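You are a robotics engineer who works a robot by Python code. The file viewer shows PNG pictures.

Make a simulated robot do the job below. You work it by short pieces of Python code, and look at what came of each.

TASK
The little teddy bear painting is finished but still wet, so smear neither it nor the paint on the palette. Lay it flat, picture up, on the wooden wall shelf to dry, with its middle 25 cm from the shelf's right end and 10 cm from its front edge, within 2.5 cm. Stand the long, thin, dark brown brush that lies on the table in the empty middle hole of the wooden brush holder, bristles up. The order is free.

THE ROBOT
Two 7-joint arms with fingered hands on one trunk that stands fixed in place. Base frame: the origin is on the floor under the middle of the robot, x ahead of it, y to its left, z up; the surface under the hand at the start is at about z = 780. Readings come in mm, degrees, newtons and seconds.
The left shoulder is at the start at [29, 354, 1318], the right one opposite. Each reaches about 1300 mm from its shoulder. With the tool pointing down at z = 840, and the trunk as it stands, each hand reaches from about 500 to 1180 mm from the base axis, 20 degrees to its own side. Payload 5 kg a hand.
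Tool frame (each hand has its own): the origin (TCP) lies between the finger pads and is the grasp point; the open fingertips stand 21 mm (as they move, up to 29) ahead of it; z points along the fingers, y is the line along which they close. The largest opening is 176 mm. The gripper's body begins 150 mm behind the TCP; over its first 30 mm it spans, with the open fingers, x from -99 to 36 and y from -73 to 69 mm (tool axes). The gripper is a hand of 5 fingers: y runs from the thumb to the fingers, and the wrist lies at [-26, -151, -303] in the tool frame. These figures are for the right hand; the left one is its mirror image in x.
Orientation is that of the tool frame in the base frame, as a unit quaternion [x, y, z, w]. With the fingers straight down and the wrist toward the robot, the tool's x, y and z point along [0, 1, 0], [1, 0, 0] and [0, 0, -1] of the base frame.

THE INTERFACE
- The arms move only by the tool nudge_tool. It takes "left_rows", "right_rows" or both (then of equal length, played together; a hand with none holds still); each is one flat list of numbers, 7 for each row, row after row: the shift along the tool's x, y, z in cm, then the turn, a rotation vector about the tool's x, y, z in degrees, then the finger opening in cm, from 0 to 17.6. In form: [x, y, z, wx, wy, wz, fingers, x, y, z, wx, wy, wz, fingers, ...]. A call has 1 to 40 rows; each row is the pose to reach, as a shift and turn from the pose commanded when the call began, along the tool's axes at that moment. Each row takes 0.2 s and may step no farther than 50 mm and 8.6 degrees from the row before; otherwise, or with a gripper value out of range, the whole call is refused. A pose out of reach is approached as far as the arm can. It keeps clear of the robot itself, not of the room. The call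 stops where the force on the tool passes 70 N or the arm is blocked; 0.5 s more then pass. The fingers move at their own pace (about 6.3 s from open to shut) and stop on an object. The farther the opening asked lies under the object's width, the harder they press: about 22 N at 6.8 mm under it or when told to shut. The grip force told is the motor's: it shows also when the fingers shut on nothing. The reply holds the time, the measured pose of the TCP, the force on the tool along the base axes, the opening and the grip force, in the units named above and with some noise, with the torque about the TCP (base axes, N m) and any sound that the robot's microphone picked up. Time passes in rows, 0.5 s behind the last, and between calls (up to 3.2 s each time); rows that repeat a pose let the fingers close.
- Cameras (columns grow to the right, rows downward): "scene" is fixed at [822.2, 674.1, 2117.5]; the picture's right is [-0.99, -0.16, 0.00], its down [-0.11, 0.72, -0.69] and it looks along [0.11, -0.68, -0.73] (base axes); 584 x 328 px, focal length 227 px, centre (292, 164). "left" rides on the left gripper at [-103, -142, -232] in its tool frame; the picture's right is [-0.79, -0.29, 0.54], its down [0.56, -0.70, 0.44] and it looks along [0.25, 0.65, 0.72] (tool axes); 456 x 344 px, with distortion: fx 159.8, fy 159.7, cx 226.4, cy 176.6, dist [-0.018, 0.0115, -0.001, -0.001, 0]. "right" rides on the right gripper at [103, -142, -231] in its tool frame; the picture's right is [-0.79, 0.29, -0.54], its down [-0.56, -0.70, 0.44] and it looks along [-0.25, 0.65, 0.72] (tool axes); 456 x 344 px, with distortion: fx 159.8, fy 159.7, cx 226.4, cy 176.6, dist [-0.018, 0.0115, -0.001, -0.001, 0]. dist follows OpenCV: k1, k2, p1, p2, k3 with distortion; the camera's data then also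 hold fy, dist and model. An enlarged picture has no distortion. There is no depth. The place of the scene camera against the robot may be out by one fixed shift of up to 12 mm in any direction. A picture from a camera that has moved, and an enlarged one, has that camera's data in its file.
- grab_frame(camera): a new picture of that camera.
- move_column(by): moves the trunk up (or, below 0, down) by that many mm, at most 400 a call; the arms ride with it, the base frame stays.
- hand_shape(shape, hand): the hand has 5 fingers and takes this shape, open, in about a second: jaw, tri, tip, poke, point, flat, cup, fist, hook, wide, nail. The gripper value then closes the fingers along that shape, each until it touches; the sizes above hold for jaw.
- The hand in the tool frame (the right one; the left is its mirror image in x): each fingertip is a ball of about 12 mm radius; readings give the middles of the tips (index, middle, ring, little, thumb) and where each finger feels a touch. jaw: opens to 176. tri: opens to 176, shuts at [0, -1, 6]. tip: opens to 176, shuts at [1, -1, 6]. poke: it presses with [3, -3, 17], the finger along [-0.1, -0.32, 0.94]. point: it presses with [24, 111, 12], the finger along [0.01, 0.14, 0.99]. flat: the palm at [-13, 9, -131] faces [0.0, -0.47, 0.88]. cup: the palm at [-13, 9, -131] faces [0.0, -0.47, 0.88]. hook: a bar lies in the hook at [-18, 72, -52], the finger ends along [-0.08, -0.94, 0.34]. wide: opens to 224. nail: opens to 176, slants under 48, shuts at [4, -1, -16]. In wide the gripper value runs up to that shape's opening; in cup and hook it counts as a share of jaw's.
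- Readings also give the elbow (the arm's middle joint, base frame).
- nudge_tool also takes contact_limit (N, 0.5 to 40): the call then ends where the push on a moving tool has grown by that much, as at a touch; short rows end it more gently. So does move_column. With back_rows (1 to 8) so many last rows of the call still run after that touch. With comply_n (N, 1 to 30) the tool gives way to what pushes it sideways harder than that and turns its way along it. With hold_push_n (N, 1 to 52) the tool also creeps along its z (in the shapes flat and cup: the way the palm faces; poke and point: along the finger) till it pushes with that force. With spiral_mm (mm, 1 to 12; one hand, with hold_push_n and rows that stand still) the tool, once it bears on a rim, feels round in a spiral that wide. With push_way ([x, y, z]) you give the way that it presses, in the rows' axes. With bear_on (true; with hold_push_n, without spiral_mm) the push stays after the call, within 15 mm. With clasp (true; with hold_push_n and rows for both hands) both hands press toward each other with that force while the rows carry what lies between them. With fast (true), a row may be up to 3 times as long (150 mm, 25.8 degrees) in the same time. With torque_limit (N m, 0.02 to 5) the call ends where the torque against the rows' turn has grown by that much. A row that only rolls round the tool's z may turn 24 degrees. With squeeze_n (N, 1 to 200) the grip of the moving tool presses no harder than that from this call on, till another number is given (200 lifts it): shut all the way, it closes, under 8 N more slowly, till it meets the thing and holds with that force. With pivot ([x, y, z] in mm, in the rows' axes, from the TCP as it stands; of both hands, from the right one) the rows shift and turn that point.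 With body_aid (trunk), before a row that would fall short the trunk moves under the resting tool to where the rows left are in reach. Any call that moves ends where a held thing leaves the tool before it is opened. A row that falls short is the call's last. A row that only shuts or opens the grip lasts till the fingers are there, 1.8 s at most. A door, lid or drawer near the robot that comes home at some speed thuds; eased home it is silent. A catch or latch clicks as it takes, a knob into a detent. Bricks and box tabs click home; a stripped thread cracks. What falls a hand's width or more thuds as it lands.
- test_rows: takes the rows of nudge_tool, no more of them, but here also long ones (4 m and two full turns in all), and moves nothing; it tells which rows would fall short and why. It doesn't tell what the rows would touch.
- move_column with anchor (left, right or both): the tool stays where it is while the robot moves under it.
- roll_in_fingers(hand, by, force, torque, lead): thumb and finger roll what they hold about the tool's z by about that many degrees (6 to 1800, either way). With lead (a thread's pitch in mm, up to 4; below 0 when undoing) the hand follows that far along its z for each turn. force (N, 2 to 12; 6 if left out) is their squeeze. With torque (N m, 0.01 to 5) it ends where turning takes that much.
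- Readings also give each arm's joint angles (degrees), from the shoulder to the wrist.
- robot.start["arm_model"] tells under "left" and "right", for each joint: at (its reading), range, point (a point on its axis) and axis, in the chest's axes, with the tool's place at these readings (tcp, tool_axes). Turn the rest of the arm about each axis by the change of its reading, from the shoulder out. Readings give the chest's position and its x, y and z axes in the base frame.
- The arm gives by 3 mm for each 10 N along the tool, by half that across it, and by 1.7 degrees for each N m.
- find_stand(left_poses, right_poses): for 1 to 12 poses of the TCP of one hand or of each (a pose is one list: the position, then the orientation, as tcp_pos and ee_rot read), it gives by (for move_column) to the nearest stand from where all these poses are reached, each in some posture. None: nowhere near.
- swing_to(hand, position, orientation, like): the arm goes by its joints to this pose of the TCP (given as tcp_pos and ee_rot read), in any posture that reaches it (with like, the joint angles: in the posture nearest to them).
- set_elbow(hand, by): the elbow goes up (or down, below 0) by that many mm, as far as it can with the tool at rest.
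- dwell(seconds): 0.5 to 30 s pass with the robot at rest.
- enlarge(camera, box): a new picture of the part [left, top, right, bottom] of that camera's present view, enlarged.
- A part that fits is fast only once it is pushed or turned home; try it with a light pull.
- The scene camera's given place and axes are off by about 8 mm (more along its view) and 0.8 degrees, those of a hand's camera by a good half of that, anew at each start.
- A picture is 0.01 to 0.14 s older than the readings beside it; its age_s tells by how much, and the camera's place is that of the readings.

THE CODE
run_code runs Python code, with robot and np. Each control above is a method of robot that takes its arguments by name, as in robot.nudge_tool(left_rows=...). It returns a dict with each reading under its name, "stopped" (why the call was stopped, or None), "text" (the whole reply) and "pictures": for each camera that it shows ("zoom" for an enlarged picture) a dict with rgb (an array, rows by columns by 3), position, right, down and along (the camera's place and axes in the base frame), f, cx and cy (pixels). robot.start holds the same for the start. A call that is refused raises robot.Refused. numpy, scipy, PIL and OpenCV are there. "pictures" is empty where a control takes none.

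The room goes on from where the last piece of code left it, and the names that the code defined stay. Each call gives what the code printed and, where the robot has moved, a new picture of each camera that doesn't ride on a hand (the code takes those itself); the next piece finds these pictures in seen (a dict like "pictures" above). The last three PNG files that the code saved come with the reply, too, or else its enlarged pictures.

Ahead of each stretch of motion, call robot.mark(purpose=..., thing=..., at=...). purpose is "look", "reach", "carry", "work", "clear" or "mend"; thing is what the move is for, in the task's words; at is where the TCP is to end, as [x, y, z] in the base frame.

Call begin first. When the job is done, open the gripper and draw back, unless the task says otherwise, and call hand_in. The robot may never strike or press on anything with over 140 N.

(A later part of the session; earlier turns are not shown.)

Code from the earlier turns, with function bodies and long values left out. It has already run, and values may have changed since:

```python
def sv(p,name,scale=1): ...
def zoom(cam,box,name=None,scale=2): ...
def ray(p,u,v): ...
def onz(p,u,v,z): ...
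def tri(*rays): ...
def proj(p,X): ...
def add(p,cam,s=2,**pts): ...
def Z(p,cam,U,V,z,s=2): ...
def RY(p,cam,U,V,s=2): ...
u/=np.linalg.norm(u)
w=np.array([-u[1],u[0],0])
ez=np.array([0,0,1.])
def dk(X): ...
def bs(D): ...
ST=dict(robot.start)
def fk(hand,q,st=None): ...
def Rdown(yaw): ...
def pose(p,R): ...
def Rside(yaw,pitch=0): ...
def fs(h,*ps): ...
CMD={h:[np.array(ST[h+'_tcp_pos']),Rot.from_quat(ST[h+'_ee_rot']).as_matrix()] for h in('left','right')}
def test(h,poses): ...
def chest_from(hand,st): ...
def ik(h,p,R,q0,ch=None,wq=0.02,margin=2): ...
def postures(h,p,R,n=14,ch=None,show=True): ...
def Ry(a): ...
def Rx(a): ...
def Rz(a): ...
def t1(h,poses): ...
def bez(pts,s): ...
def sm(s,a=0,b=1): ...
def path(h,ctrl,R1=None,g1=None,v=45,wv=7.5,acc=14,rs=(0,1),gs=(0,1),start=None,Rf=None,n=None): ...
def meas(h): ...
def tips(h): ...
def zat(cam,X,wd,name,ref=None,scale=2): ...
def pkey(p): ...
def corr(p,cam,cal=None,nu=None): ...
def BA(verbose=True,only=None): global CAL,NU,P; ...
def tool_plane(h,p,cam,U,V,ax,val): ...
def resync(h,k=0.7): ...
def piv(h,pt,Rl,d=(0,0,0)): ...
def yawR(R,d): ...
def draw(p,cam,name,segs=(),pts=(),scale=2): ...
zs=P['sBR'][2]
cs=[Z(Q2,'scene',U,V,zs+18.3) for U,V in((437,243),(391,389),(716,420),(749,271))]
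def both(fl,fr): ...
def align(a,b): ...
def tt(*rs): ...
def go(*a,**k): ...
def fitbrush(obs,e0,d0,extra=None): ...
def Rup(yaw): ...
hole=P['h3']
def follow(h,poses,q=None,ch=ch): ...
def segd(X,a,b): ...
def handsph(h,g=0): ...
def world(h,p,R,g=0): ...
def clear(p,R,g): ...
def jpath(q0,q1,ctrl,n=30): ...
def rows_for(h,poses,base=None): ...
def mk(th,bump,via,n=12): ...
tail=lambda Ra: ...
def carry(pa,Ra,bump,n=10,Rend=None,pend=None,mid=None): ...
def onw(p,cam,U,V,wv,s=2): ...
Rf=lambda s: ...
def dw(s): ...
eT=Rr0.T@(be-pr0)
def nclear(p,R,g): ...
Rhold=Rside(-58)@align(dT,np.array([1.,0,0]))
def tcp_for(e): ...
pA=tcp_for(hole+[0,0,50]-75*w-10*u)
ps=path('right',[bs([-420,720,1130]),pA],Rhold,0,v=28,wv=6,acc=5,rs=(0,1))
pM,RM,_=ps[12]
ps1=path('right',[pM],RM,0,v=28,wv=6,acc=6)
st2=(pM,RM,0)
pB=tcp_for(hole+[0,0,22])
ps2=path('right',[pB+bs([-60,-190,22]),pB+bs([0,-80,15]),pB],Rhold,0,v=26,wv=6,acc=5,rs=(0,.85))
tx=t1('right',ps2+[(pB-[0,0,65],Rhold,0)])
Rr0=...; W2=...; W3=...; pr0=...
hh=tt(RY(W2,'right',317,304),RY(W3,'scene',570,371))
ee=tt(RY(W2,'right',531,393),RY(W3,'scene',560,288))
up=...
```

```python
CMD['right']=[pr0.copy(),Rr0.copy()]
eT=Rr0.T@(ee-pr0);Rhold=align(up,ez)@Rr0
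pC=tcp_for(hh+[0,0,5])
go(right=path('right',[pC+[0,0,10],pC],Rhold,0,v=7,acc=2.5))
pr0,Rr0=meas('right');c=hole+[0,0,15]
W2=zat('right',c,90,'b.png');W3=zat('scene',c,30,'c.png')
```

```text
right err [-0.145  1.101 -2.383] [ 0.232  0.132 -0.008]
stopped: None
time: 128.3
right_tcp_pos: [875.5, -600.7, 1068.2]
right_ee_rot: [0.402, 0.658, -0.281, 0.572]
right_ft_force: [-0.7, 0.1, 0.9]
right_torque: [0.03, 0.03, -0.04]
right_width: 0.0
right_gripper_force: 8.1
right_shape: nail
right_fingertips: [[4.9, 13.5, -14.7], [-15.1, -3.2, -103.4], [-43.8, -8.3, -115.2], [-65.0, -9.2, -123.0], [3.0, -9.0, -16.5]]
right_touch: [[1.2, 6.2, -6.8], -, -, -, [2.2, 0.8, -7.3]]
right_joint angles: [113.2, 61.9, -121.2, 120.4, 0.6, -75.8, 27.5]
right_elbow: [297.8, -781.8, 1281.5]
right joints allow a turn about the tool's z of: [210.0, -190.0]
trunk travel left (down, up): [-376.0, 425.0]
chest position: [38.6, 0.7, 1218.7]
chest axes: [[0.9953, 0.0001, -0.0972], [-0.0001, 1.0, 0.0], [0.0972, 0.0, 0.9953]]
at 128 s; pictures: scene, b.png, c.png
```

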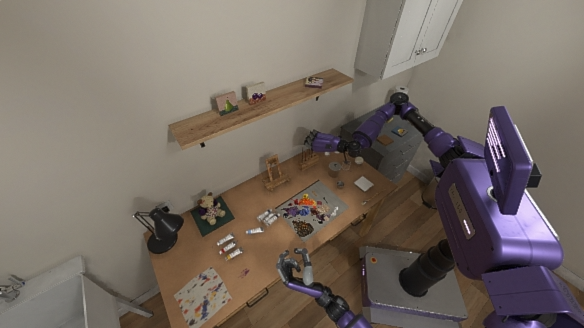

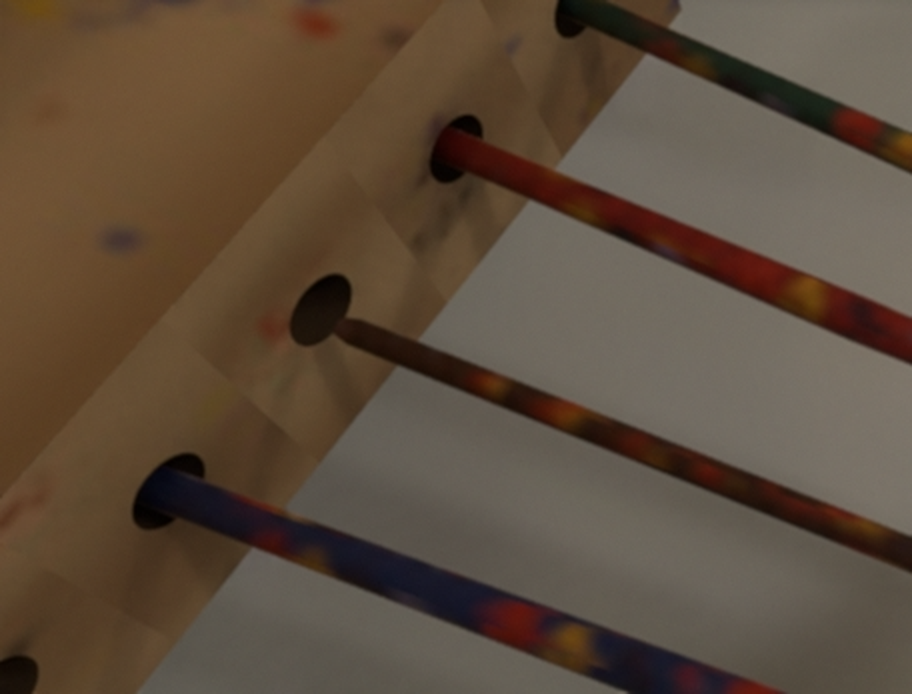

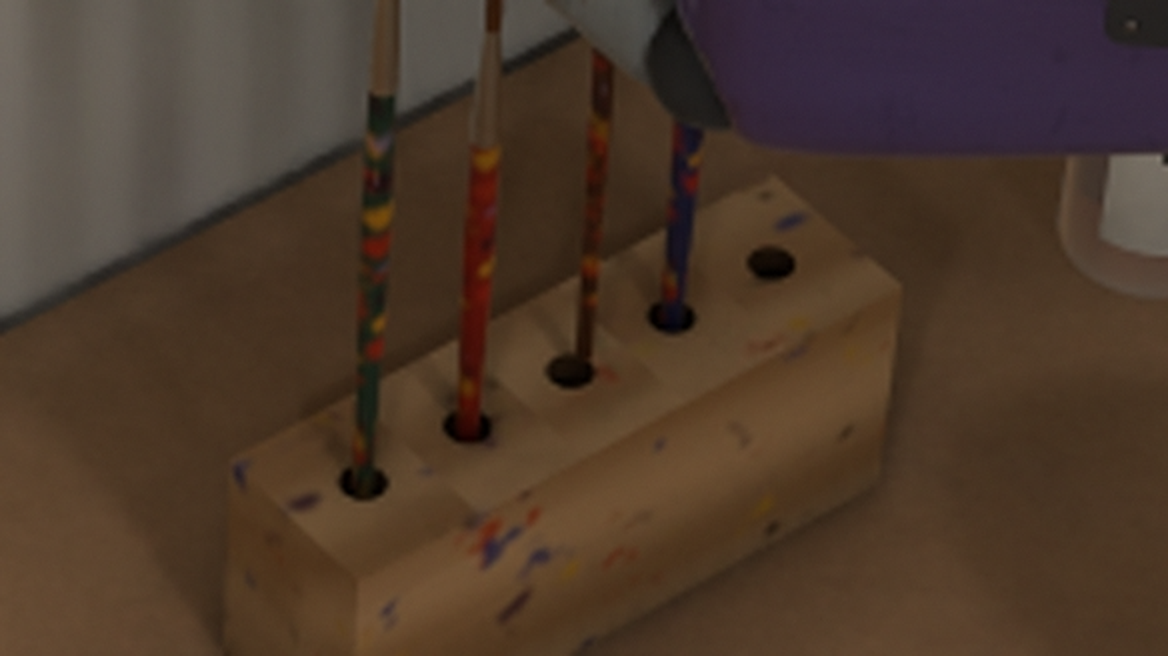

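```python
hh=tt(RY(W2,'right',321,310),RY(W3,'scene',570,371))
ee=tt(RY(W2,'right',339,328),RY(W3,'scene',583,362))
off=ee-hh;print(off)
p,R=CMD['right'];q=p-[off[0],off[1],0]
if np.hypot(off[0],off[1])<6 and off[2]>1:
    go(right=[((p+q)/2,R,0),(q,R,0)]+[(q-[0,0,dz],R,0) for dz in (1,2.5,4,6,8,10,12,14)],contact_limit=4)
    pr0,Rr0=meas('right')
    W2=zat('right',c,90,'b.png');W3=zat('scene',c,30,'c.png');W1=zat('right',hole+[0,0,170],150,'a.png')
```

```text
[ 877.4 -597.5  846.6] tool [217.3 -16.6  40.1] [0.1, 0.1]
[ 874.4 -597.2  851. ] tool [213.1 -18.6  37.4] [0.3, 0.3]
[-2.992  0.275  4.438]
right err [-1.136 -1.123 -2.683] [0.167 0.164 0.068]
stopped: None
time: 130.7
right_tcp_pos: [877.5, -603.2, 1053.9]
right_ee_rot: [0.401, 0.658, -0.281, 0.572]
right_ft_force: [0.1, 0.2, 0.2]
right_torque: [-0.02, -0.02, -0.04]
right_width: 0.0
right_gripper_force: 8.3
right_shape: nail
right_fingertips: [[4.9, 13.5, -14.7], [-15.1, -3.2, -103.4], [-43.8, -8.3, -115.2], [-65.0, -9.2, -123.0], [3.0, -9.0, -16.5]]
right_touch: [[0.8, 6.1, -6.9], -, -, -, [1.7, 1.2, -7.0]]
right_joint angles: [111.5, 61.6, -121.2, 119.7, -0.8, -75.9, 28.5]
right_elbow: [299.6, -778.2, 1274.3]
right joints allow a turn about the tool's z of: [210.0, -190.0]
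trunk travel left (down, up): [-376.0, 425.0]
chest position: [38.9, 0.6, 1218.6]
chest axes: [[0.9952, 0.0001, -0.0975], [-0.0001, 1.0, 0.0002], [0.0975, -0.0002, 0.9952]]
at 131 s; pictures: scene, b.png, c.png, a.png
```

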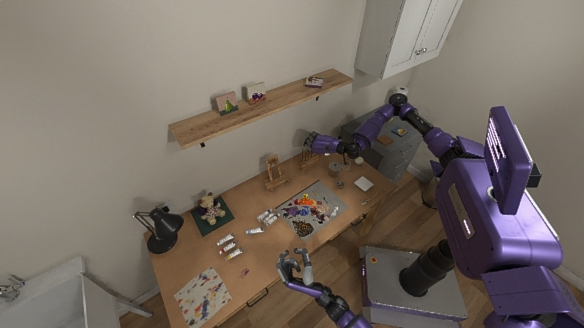

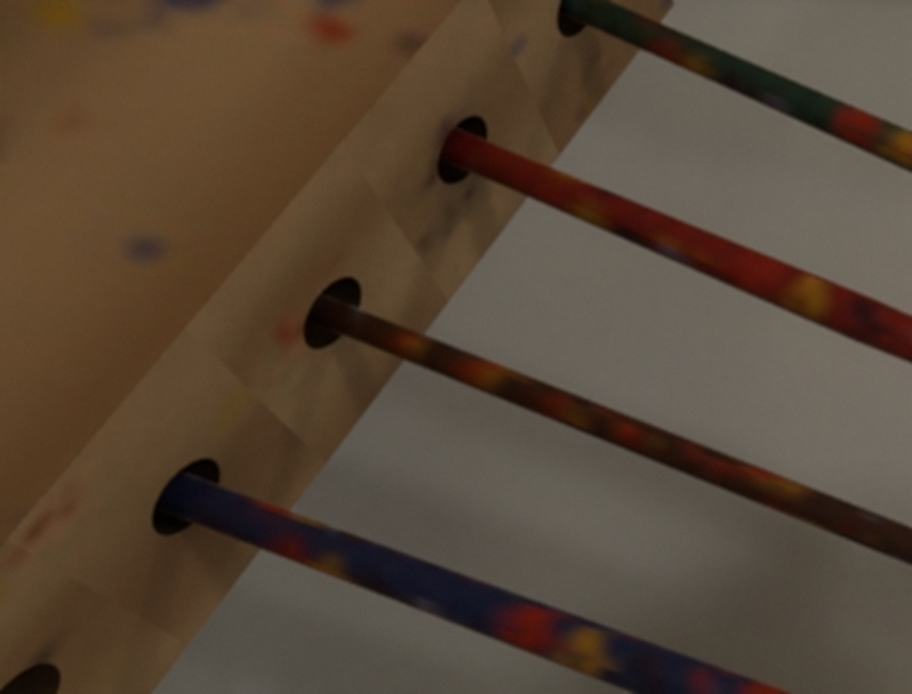

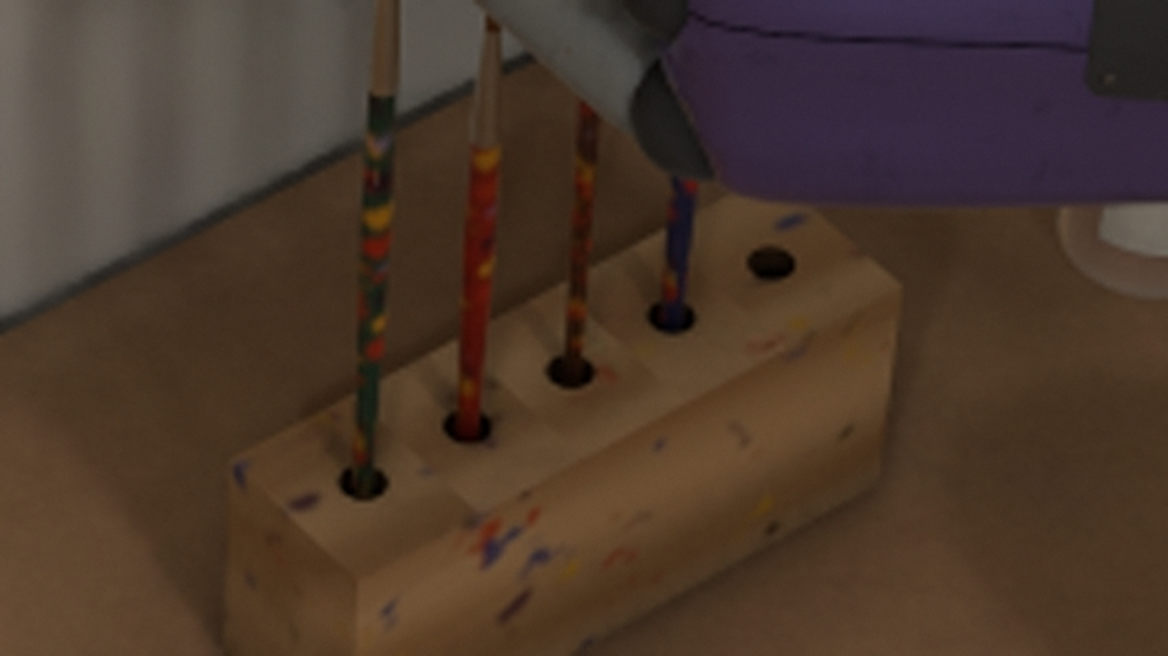

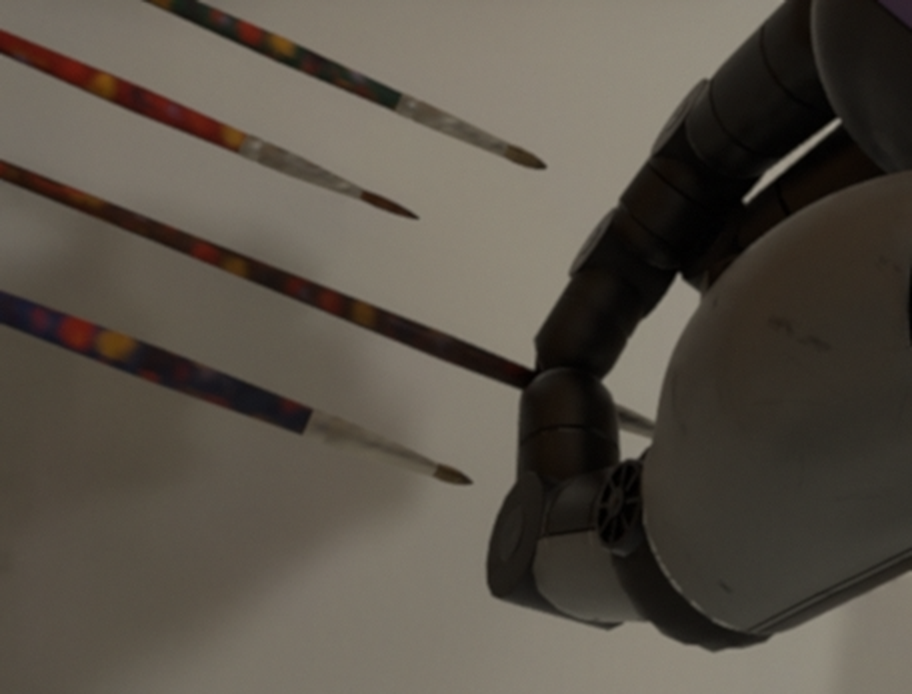

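```python
for dz in (25,30,35,40): print(dz,nclear(pr0-[0,0,dz],Rr0,0),nclear(pr0-[0,0,dz],Rr0,10))
p,R=CMD['right']
go(right=path('right',[p+[0,1,-32]],None,0,v=4.5,acc=2),contact_limit=4)
pr0,Rr0=meas('right')
W2=zat('right',c,90,'b.png');W3=zat('scene',hole+[0,0,130],40,'c.png');W1=zat('right',hole+[0,0,170],130,'a.png')
```

```text
25 [9, 10, 5] [6, 11, 3]
30 [9, 5, 5] [6, 6, 3]
35 [9, 1, 5] [6, 1, 3]
40 [9, -4, 5] [7, -3, 3]
right err [ 0.164  0.877 -2.483] [0.167 0.164 0.068]
stopped: None
time: 132.9
right_tcp_pos: [878.8, -600.2, 1022.1]
right_ee_rot: [0.401, 0.658, -0.281, 0.572]
right_ft_force: [-0.6, 0.3, 0.5]
right_torque: [0.03, 0.01, -0.02]
right_width: 0.0
right_gripper_force: 7.5
right_shape: nail
right_fingertips: [[4.9, 13.5, -14.7], [-15.1, -3.2, -103.4], [-43.8, -8.3, -115.2], [-65.0, -9.2, -123.0], [3.0, -9.0, -16.5]]
right_touch: [[0.9, 6.2, -7.2], -, -, -, [1.7, 0.9, -6.7]]
right_joint angles: [109.5, 60.5, -122.7, 118.8, -3.3, -76.5, 31.3]
right_elbow: [312.5, -769.8, 1266.0]
right joints allow a turn about the tool's z of: [210.0, -190.0]
trunk travel left (down, up): [-376.0, 425.0]
chest position: [38.2, -0.4, 1217.6]
chest axes: [[0.9952, 0.0, -0.0981], [0.0, 1.0, 0.0], [0.0981, 0.0, 0.9952]]
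at 133 s; pictures: scene, b.png, c.png, a.png
```

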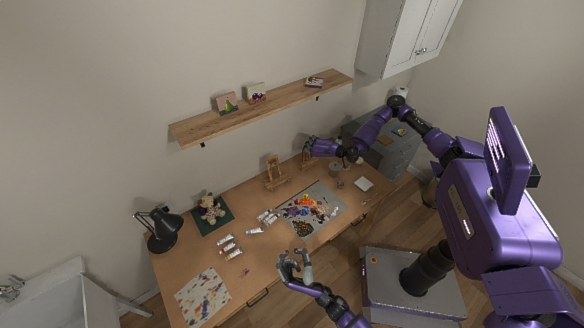

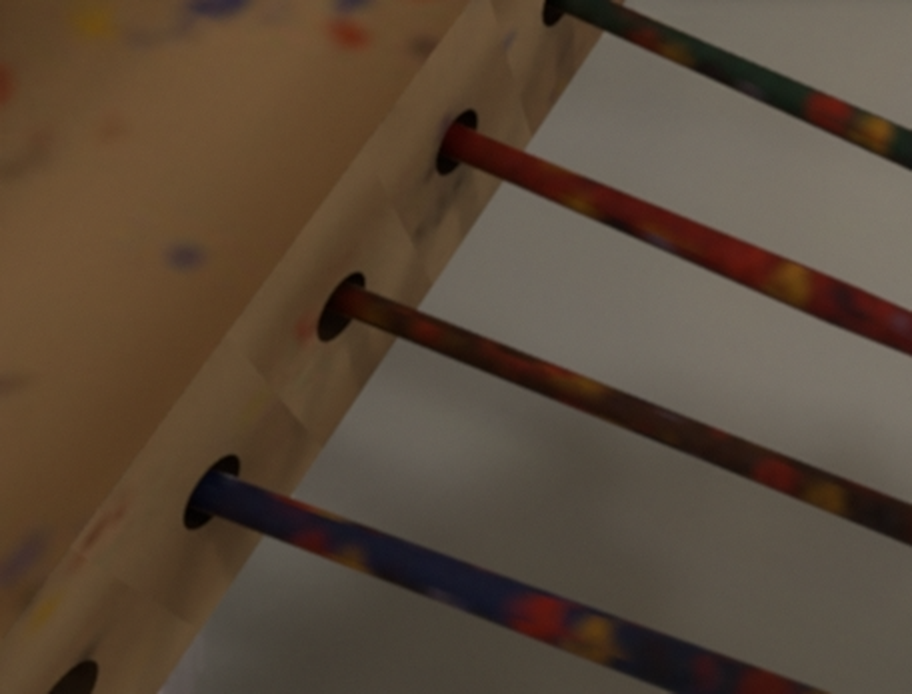

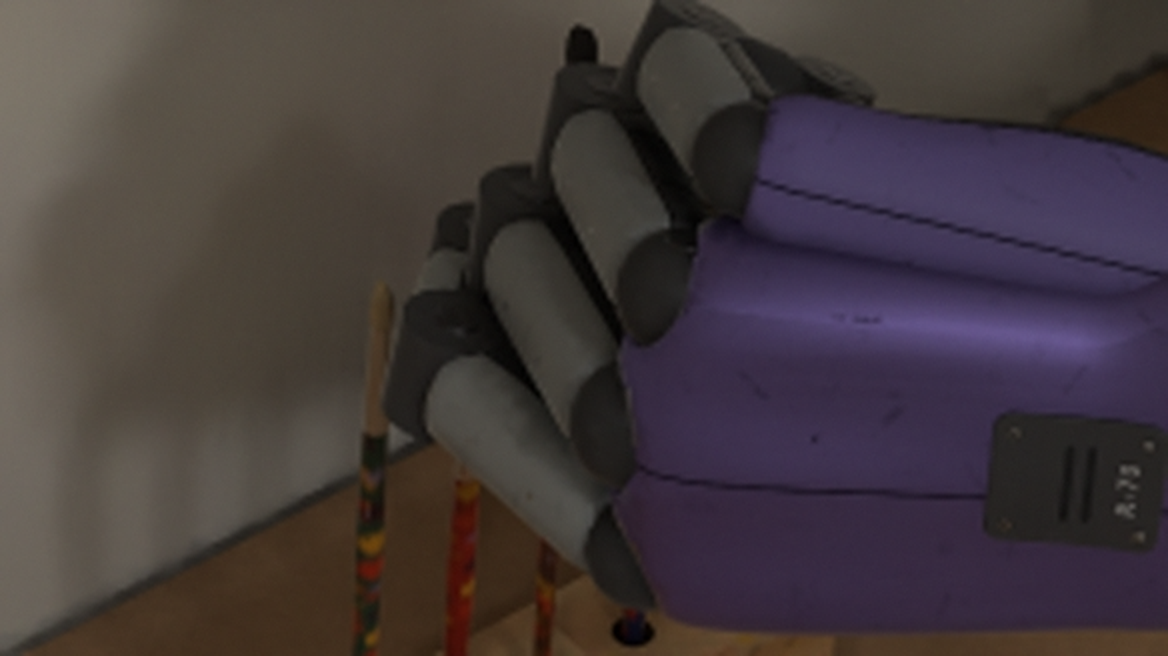

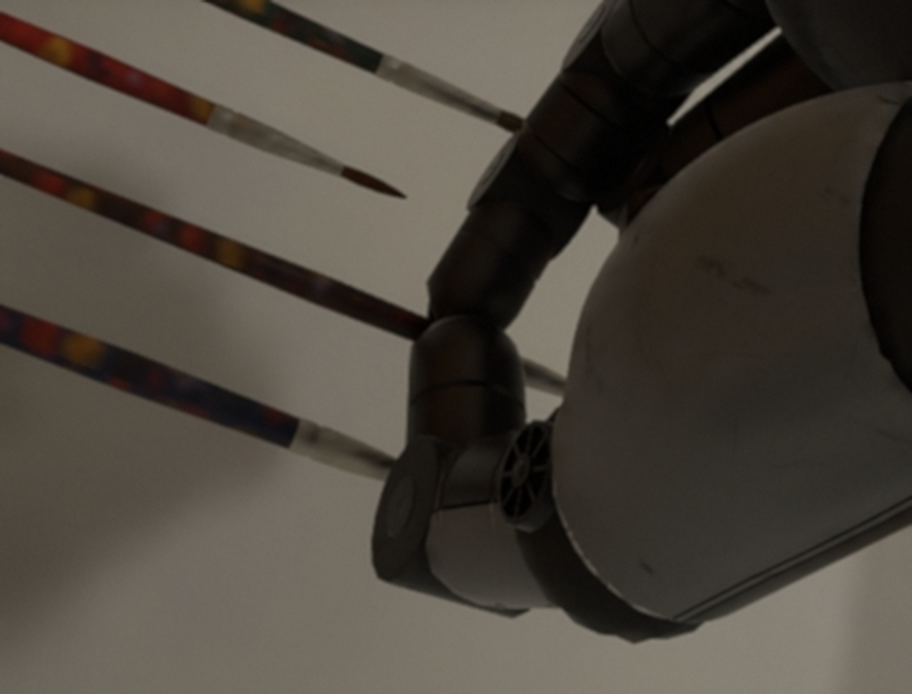

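```python
p,R=CMD['right'];q=p+2*R[:,1]-[0,0,2]
robot.mark(purpose='clear',thing='dark brown brush',at=[float(x) for x in q+[0,0,110]-150*w])
go(right=[(p-[0,0,2],R,0),(q,R,13),(q,R,13)])
pr0,Rr0=meas('right')
W2=zat('right',c,90,'b.png');W3=zat('scene',hole+[0,0,130],40,'c.png');W1=zat('right',hole+[0,0,170],130,'a.png')
```

```text
right err [ 0.364  1.237 -3.463] [0.308 0.086 0.058]
stopped: None
time: 134.0
right_tcp_pos: [880.7, -598.8, 1019.3]
right_ee_rot: [0.402, 0.658, -0.28, 0.572]
right_ft_force: [-0.2, 0.1, 0.3]
right_torque: [0.01, 0.01, -0.01]
right_width: 11.9
right_gripper_force: 0.0
right_shape: nail
right_fingertips: [[4.1, 20.0, -16.1], [-14.6, -6.3, -92.1], [-44.3, -11.1, -108.3], [-64.9, -11.4, -118.0], [1.7, -19.4, -16.6]]
right_joint angles: [109.2, 60.3, -122.6, 118.5, -3.4, -76.5, 31.4]
right_elbow: [312.1, -771.4, 1262.0]
right joints allow a turn about the tool's z of: [210.0, -190.0]
trunk travel left (down, up): [-376.0, 425.0]
chest position: [38.3, -0.4, 1217.6]
chest axes: [[0.9952, 0.0, -0.0981], [0.0, 1.0, 0.0], [0.0981, 0.0, 0.9952]]
at 135 s; pictures: scene, b.png, c.png, a.png
```

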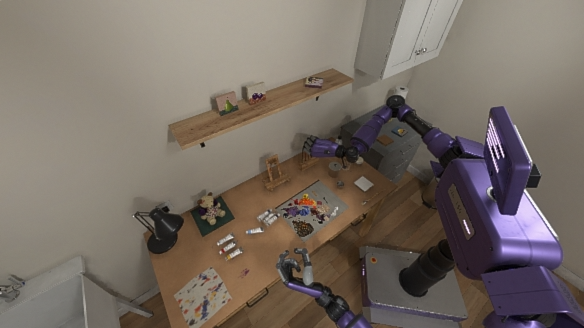

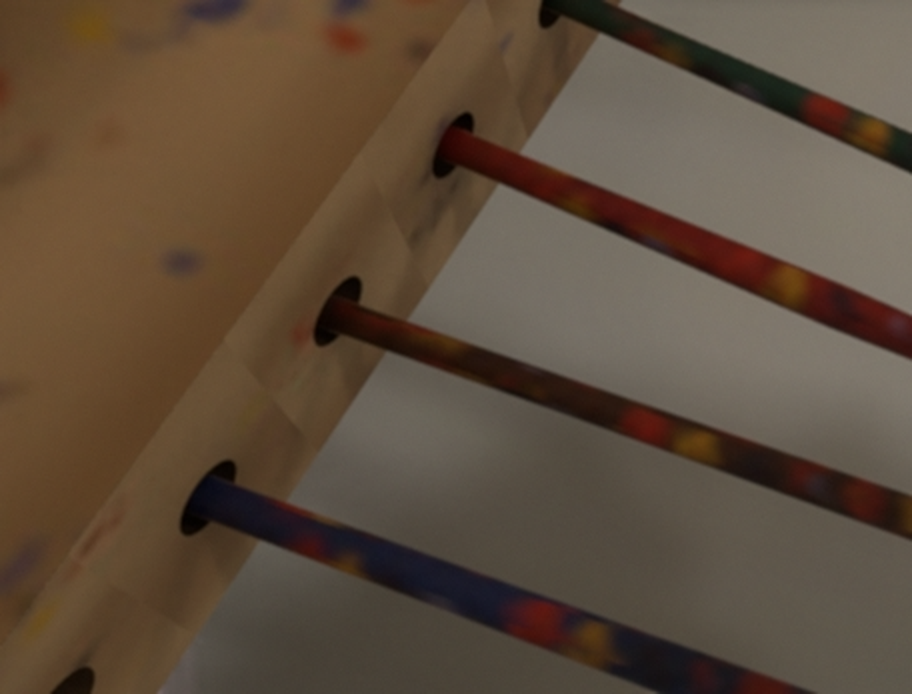

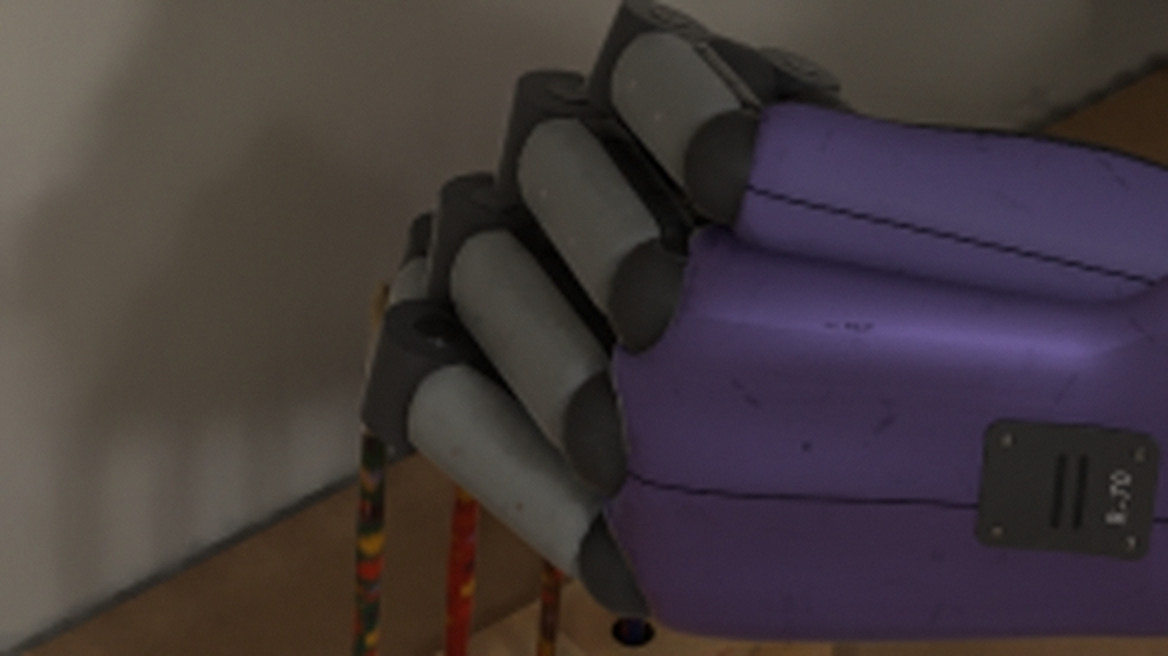

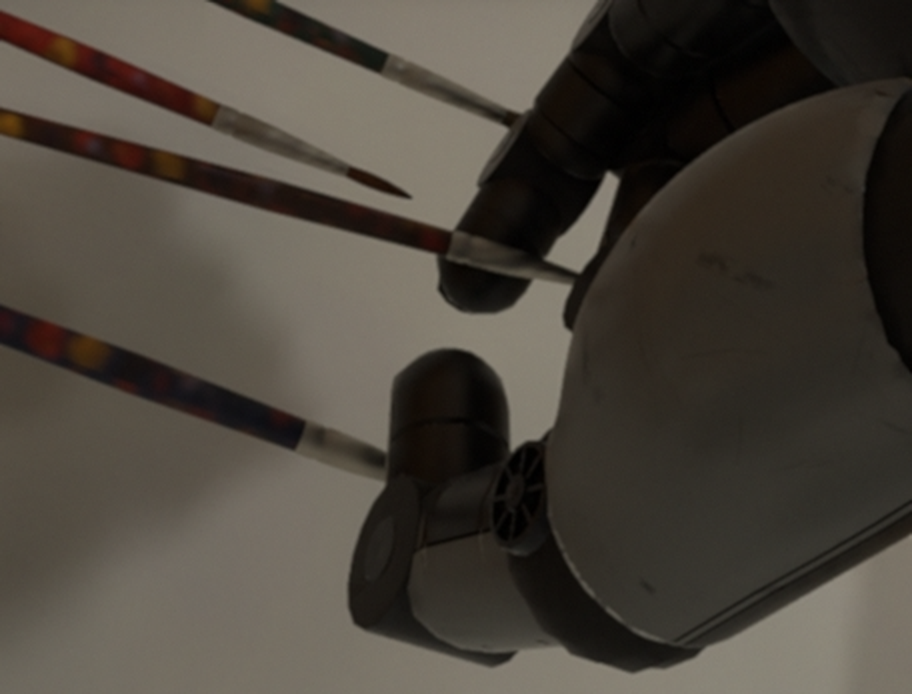

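```python
e_,up=fitbrush([('fer',W1,'right',449,243),('l',W1,'right',5,123),('l',W1,'right',570,277),('l',W2,'right',340,318),('l',W3,'scene',551,575),('l',W3,'scene',547,650)],hole-[0,0,60],ez,hh)
print(dk(e_),dk(up),'top',dk(e_+270*up),'fer in tool',Rr0.T@(e_+220*up-pr0),'top in tool',Rr0.T@(e_+270*up-pr0))
W4=zat('left',hole+[0,0,180],76,'a.png')
```

```text
end [ 878.3 -606.4  789.9] up [-0.014  0.171  0.985] res [-0.   0.   0.1 -2.2  0.8  0.6 -0.2  0.5 -0.9  0.1 -0. ]
[-195.628 1049.245  789.905] [-0.111 -0.131  0.985] top [-225.519 1013.934 1055.912] fer in tool [ 18.747   9.888 -25.28 ] top in tool [-27.619  18.252 -42.022]
at 135 s; pictures: a.png
```

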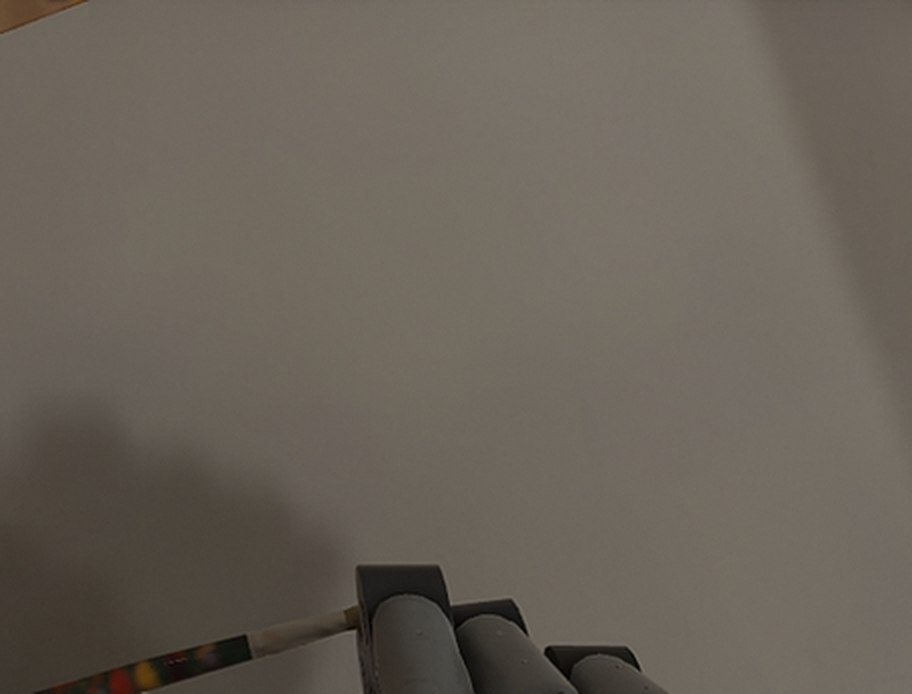

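```python
p,R=CMD['right']
p1=p+[0,0,66];pe=p+[0,0,120]-150*w-70*u
ps=[(p+[0,0,dz],R,13) for dz in (2,6,12,20,30,41,53,66)]
ss=np.cumsum([14,16,18,20,20,20,20,20,18,14,9,4]);ss=ss/ss[-1]
tt_=np.linspace(0,1,200);cv=np.array([bez([p1,p1+[0,0,50],pe],s) for s in tt_]);cl=np.r_[0,np.cumsum(np.linalg.norm(np.diff(cv,axis=0),axis=1))]
for i,s in enumerate(ss):
    ps.append((bez([p1,p1+[0,0,50],pe],np.interp(s*cl[-1],cl,tt_)),Rz(15*sm(s,.2,1))@R,13 if i<2 else 70))
tx=t1('right',ps);print(tx)
if tx.startswith('every'):
    robot.mark(purpose='clear',thing='dark brown brush',at=[float(x) for x in pe])
    go(right=ps)
    pr0,Rr0=meas('right')
    W1=zat('right',hole+[0,0,90],150,'a.png');W3=zat('scene',hole+[0,0,90],60,'b.png');W5=zoom('scene',[140,60,420,328],'c.png')
```

```text
every row is in reach
right err [-0.16  -1.105 -1.463] [-0.065 -0.065 -0.041]
stopped: None
time: 139.0
right_tcp_pos: [824.1, -445.4, 1141.3]
right_ee_rot: [0.312, 0.703, -0.205, 0.606]
right_ft_force: [0.4, -0.3, -0.5]
right_torque: [-0.03, -0.02, -0.02]
right_width: 70.6
right_gripper_force: 0.0
right_shape: nail
right_fingertips: [[0.0, 48.5, 5.2], [-14.7, -5.5, -82.8], [-43.5, -11.6, -97.2], [-62.2, -14.2, -107.8], [1.1, -49.4, 4.2]]
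right_joint angles: [119.1, 59.8, -118.0, 133.9, 5.4, -75.7, 23.0]
right_elbow: [301.8, -767.1, 1315.8]
right joints allow a turn about the tool's z of: [230.0, -190.0]
trunk travel left (down, up): [-376.0, 425.0]
chest position: [39.0, 0.3, 1217.9]
chest axes: [[0.9952, 0.0, -0.0975], [0.0, 1.0, 0.0], [0.0975, 0.0, 0.9952]]
at 139 s; pictures: scene, a.png, b.png, c.png
```

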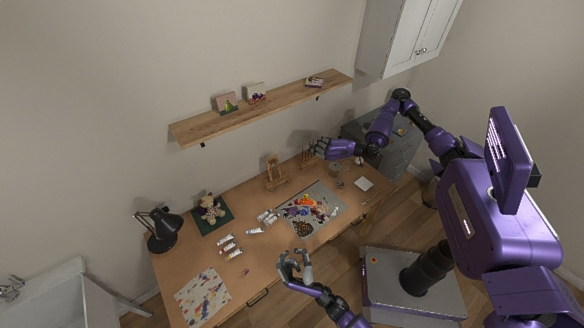

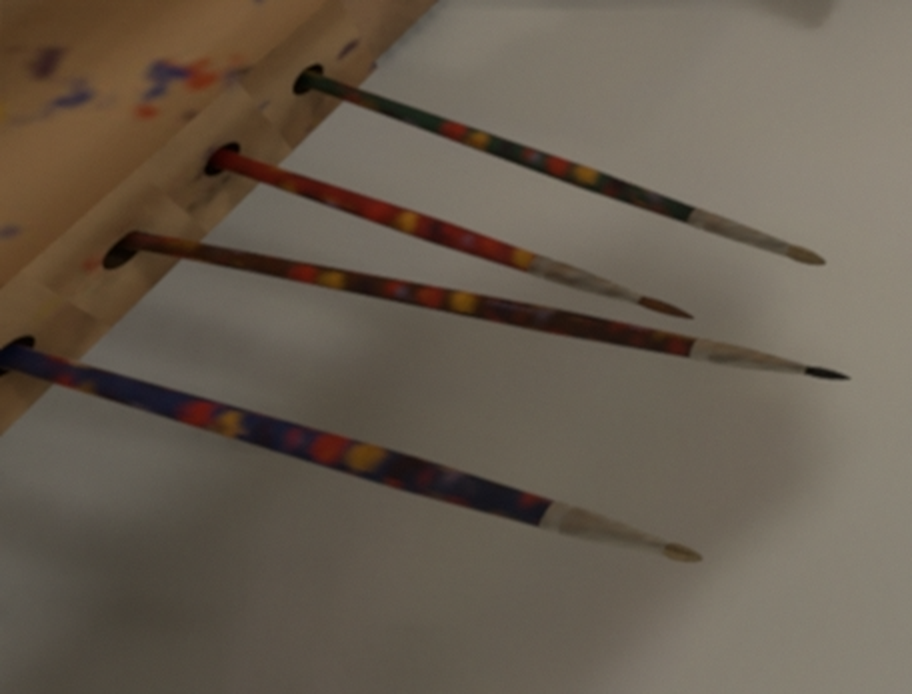

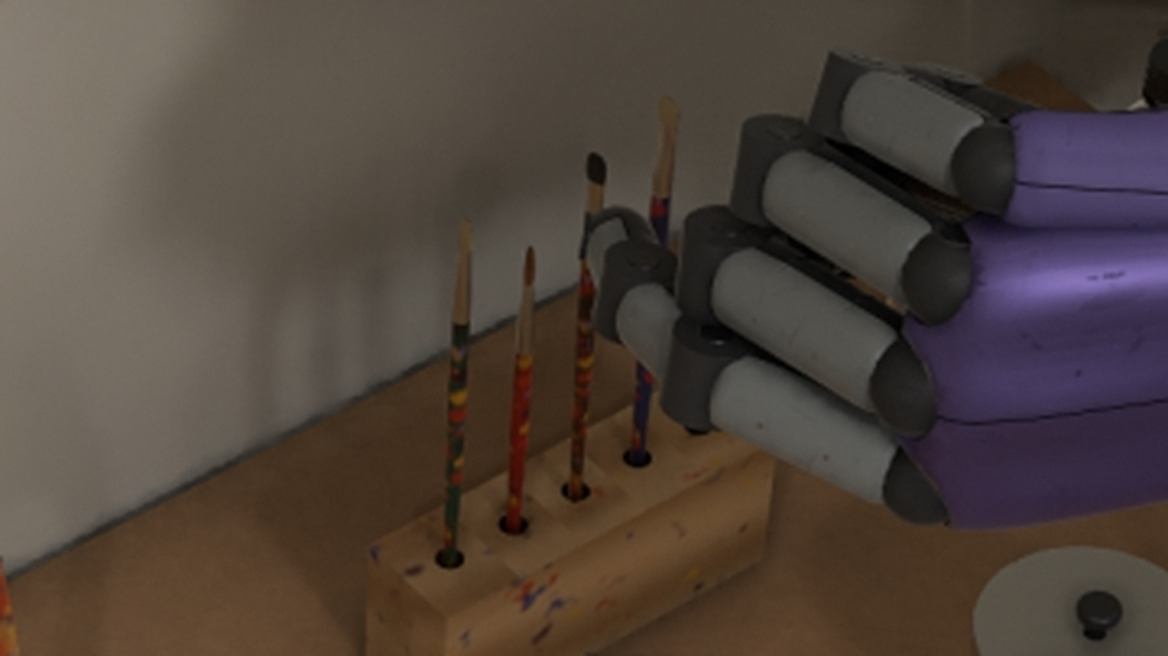

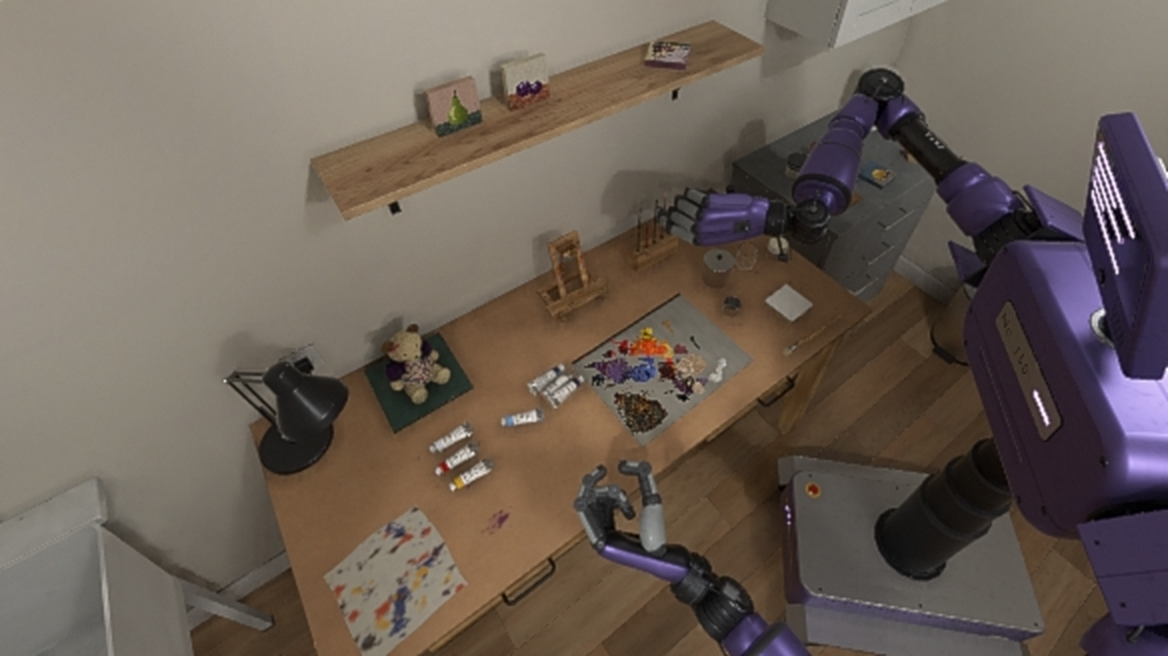

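```python
e_,up=fitbrush([('tip',W1,'right',851,377),('fer',W1,'right',693,348),('l',W1,'right',140,241),('tip',W3,'scene',596,152),('l',W3,'scene',577,488)],hole-[0,0,60],ez)
print('depth',hole[2]-e_[2],'lean',np.degrees(np.arccos(up[2])))
Q4=zoom('scene',[290,60,360,100],'a.png');Q5=zoom('scene',[255,170,365,245],'b.png')
q=corr(Q4,'scene');print([np.round(2*proj(q,c_)) for c_ in cs],np.round(2*proj(q,bs([94.5,998,zs]))))
```

```text
end [ 876.2 -601.7  788.5] up [0.006 0.146 0.989] res [-0.1 -0.2  0.1 -0.   0.1 -0.3 -0.1  0.2 -0.1  0.1 -0. ]
depth 61.98006827579525 lean 8.38577760144603
[array([296., 271.]), array([257., 395.]), array([533., 422.]), array([561., 295.])] [1063.  312.]
at 139 s; pictures: a.png, b.png
```

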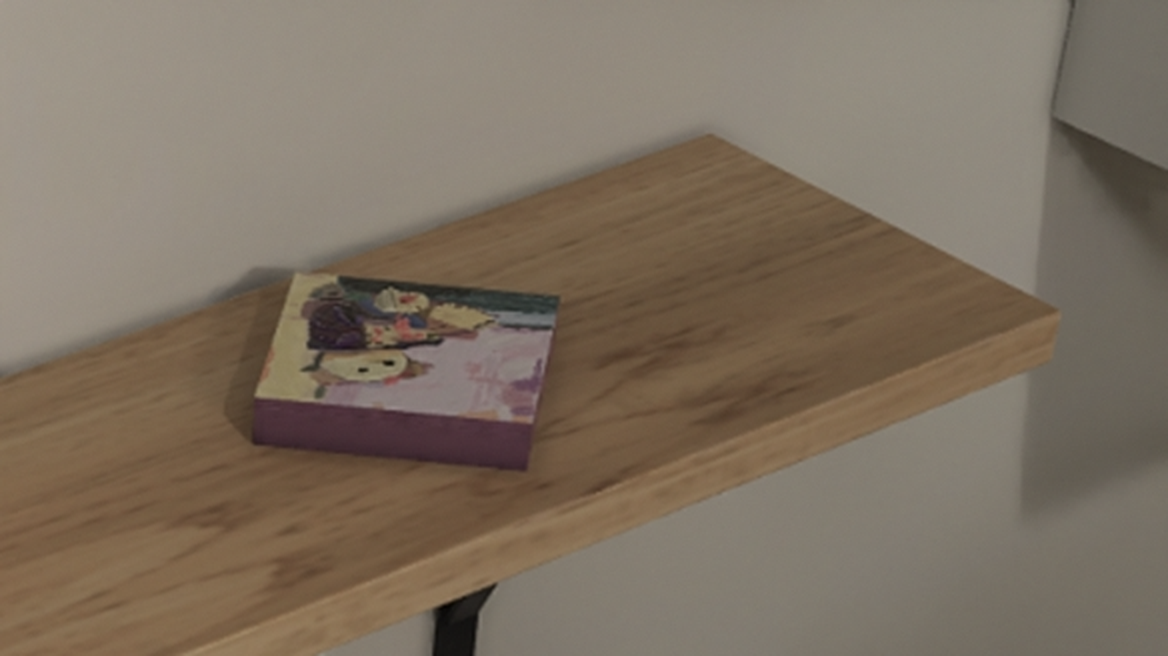

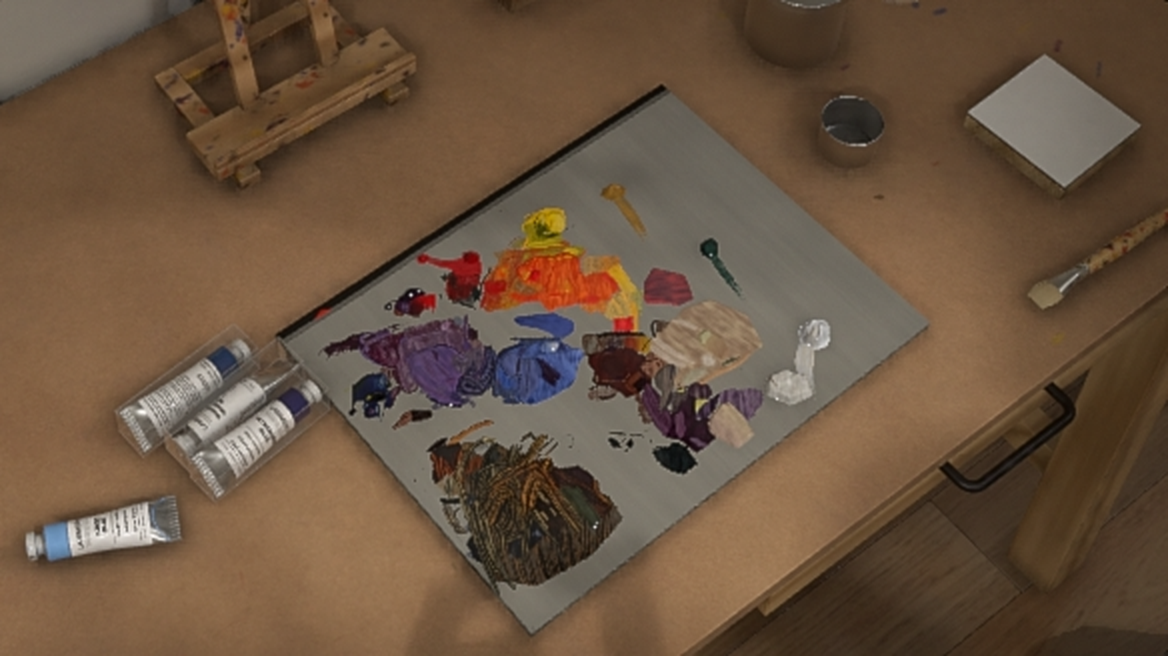

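Request:
hand_in()

```text
Handed in.
```

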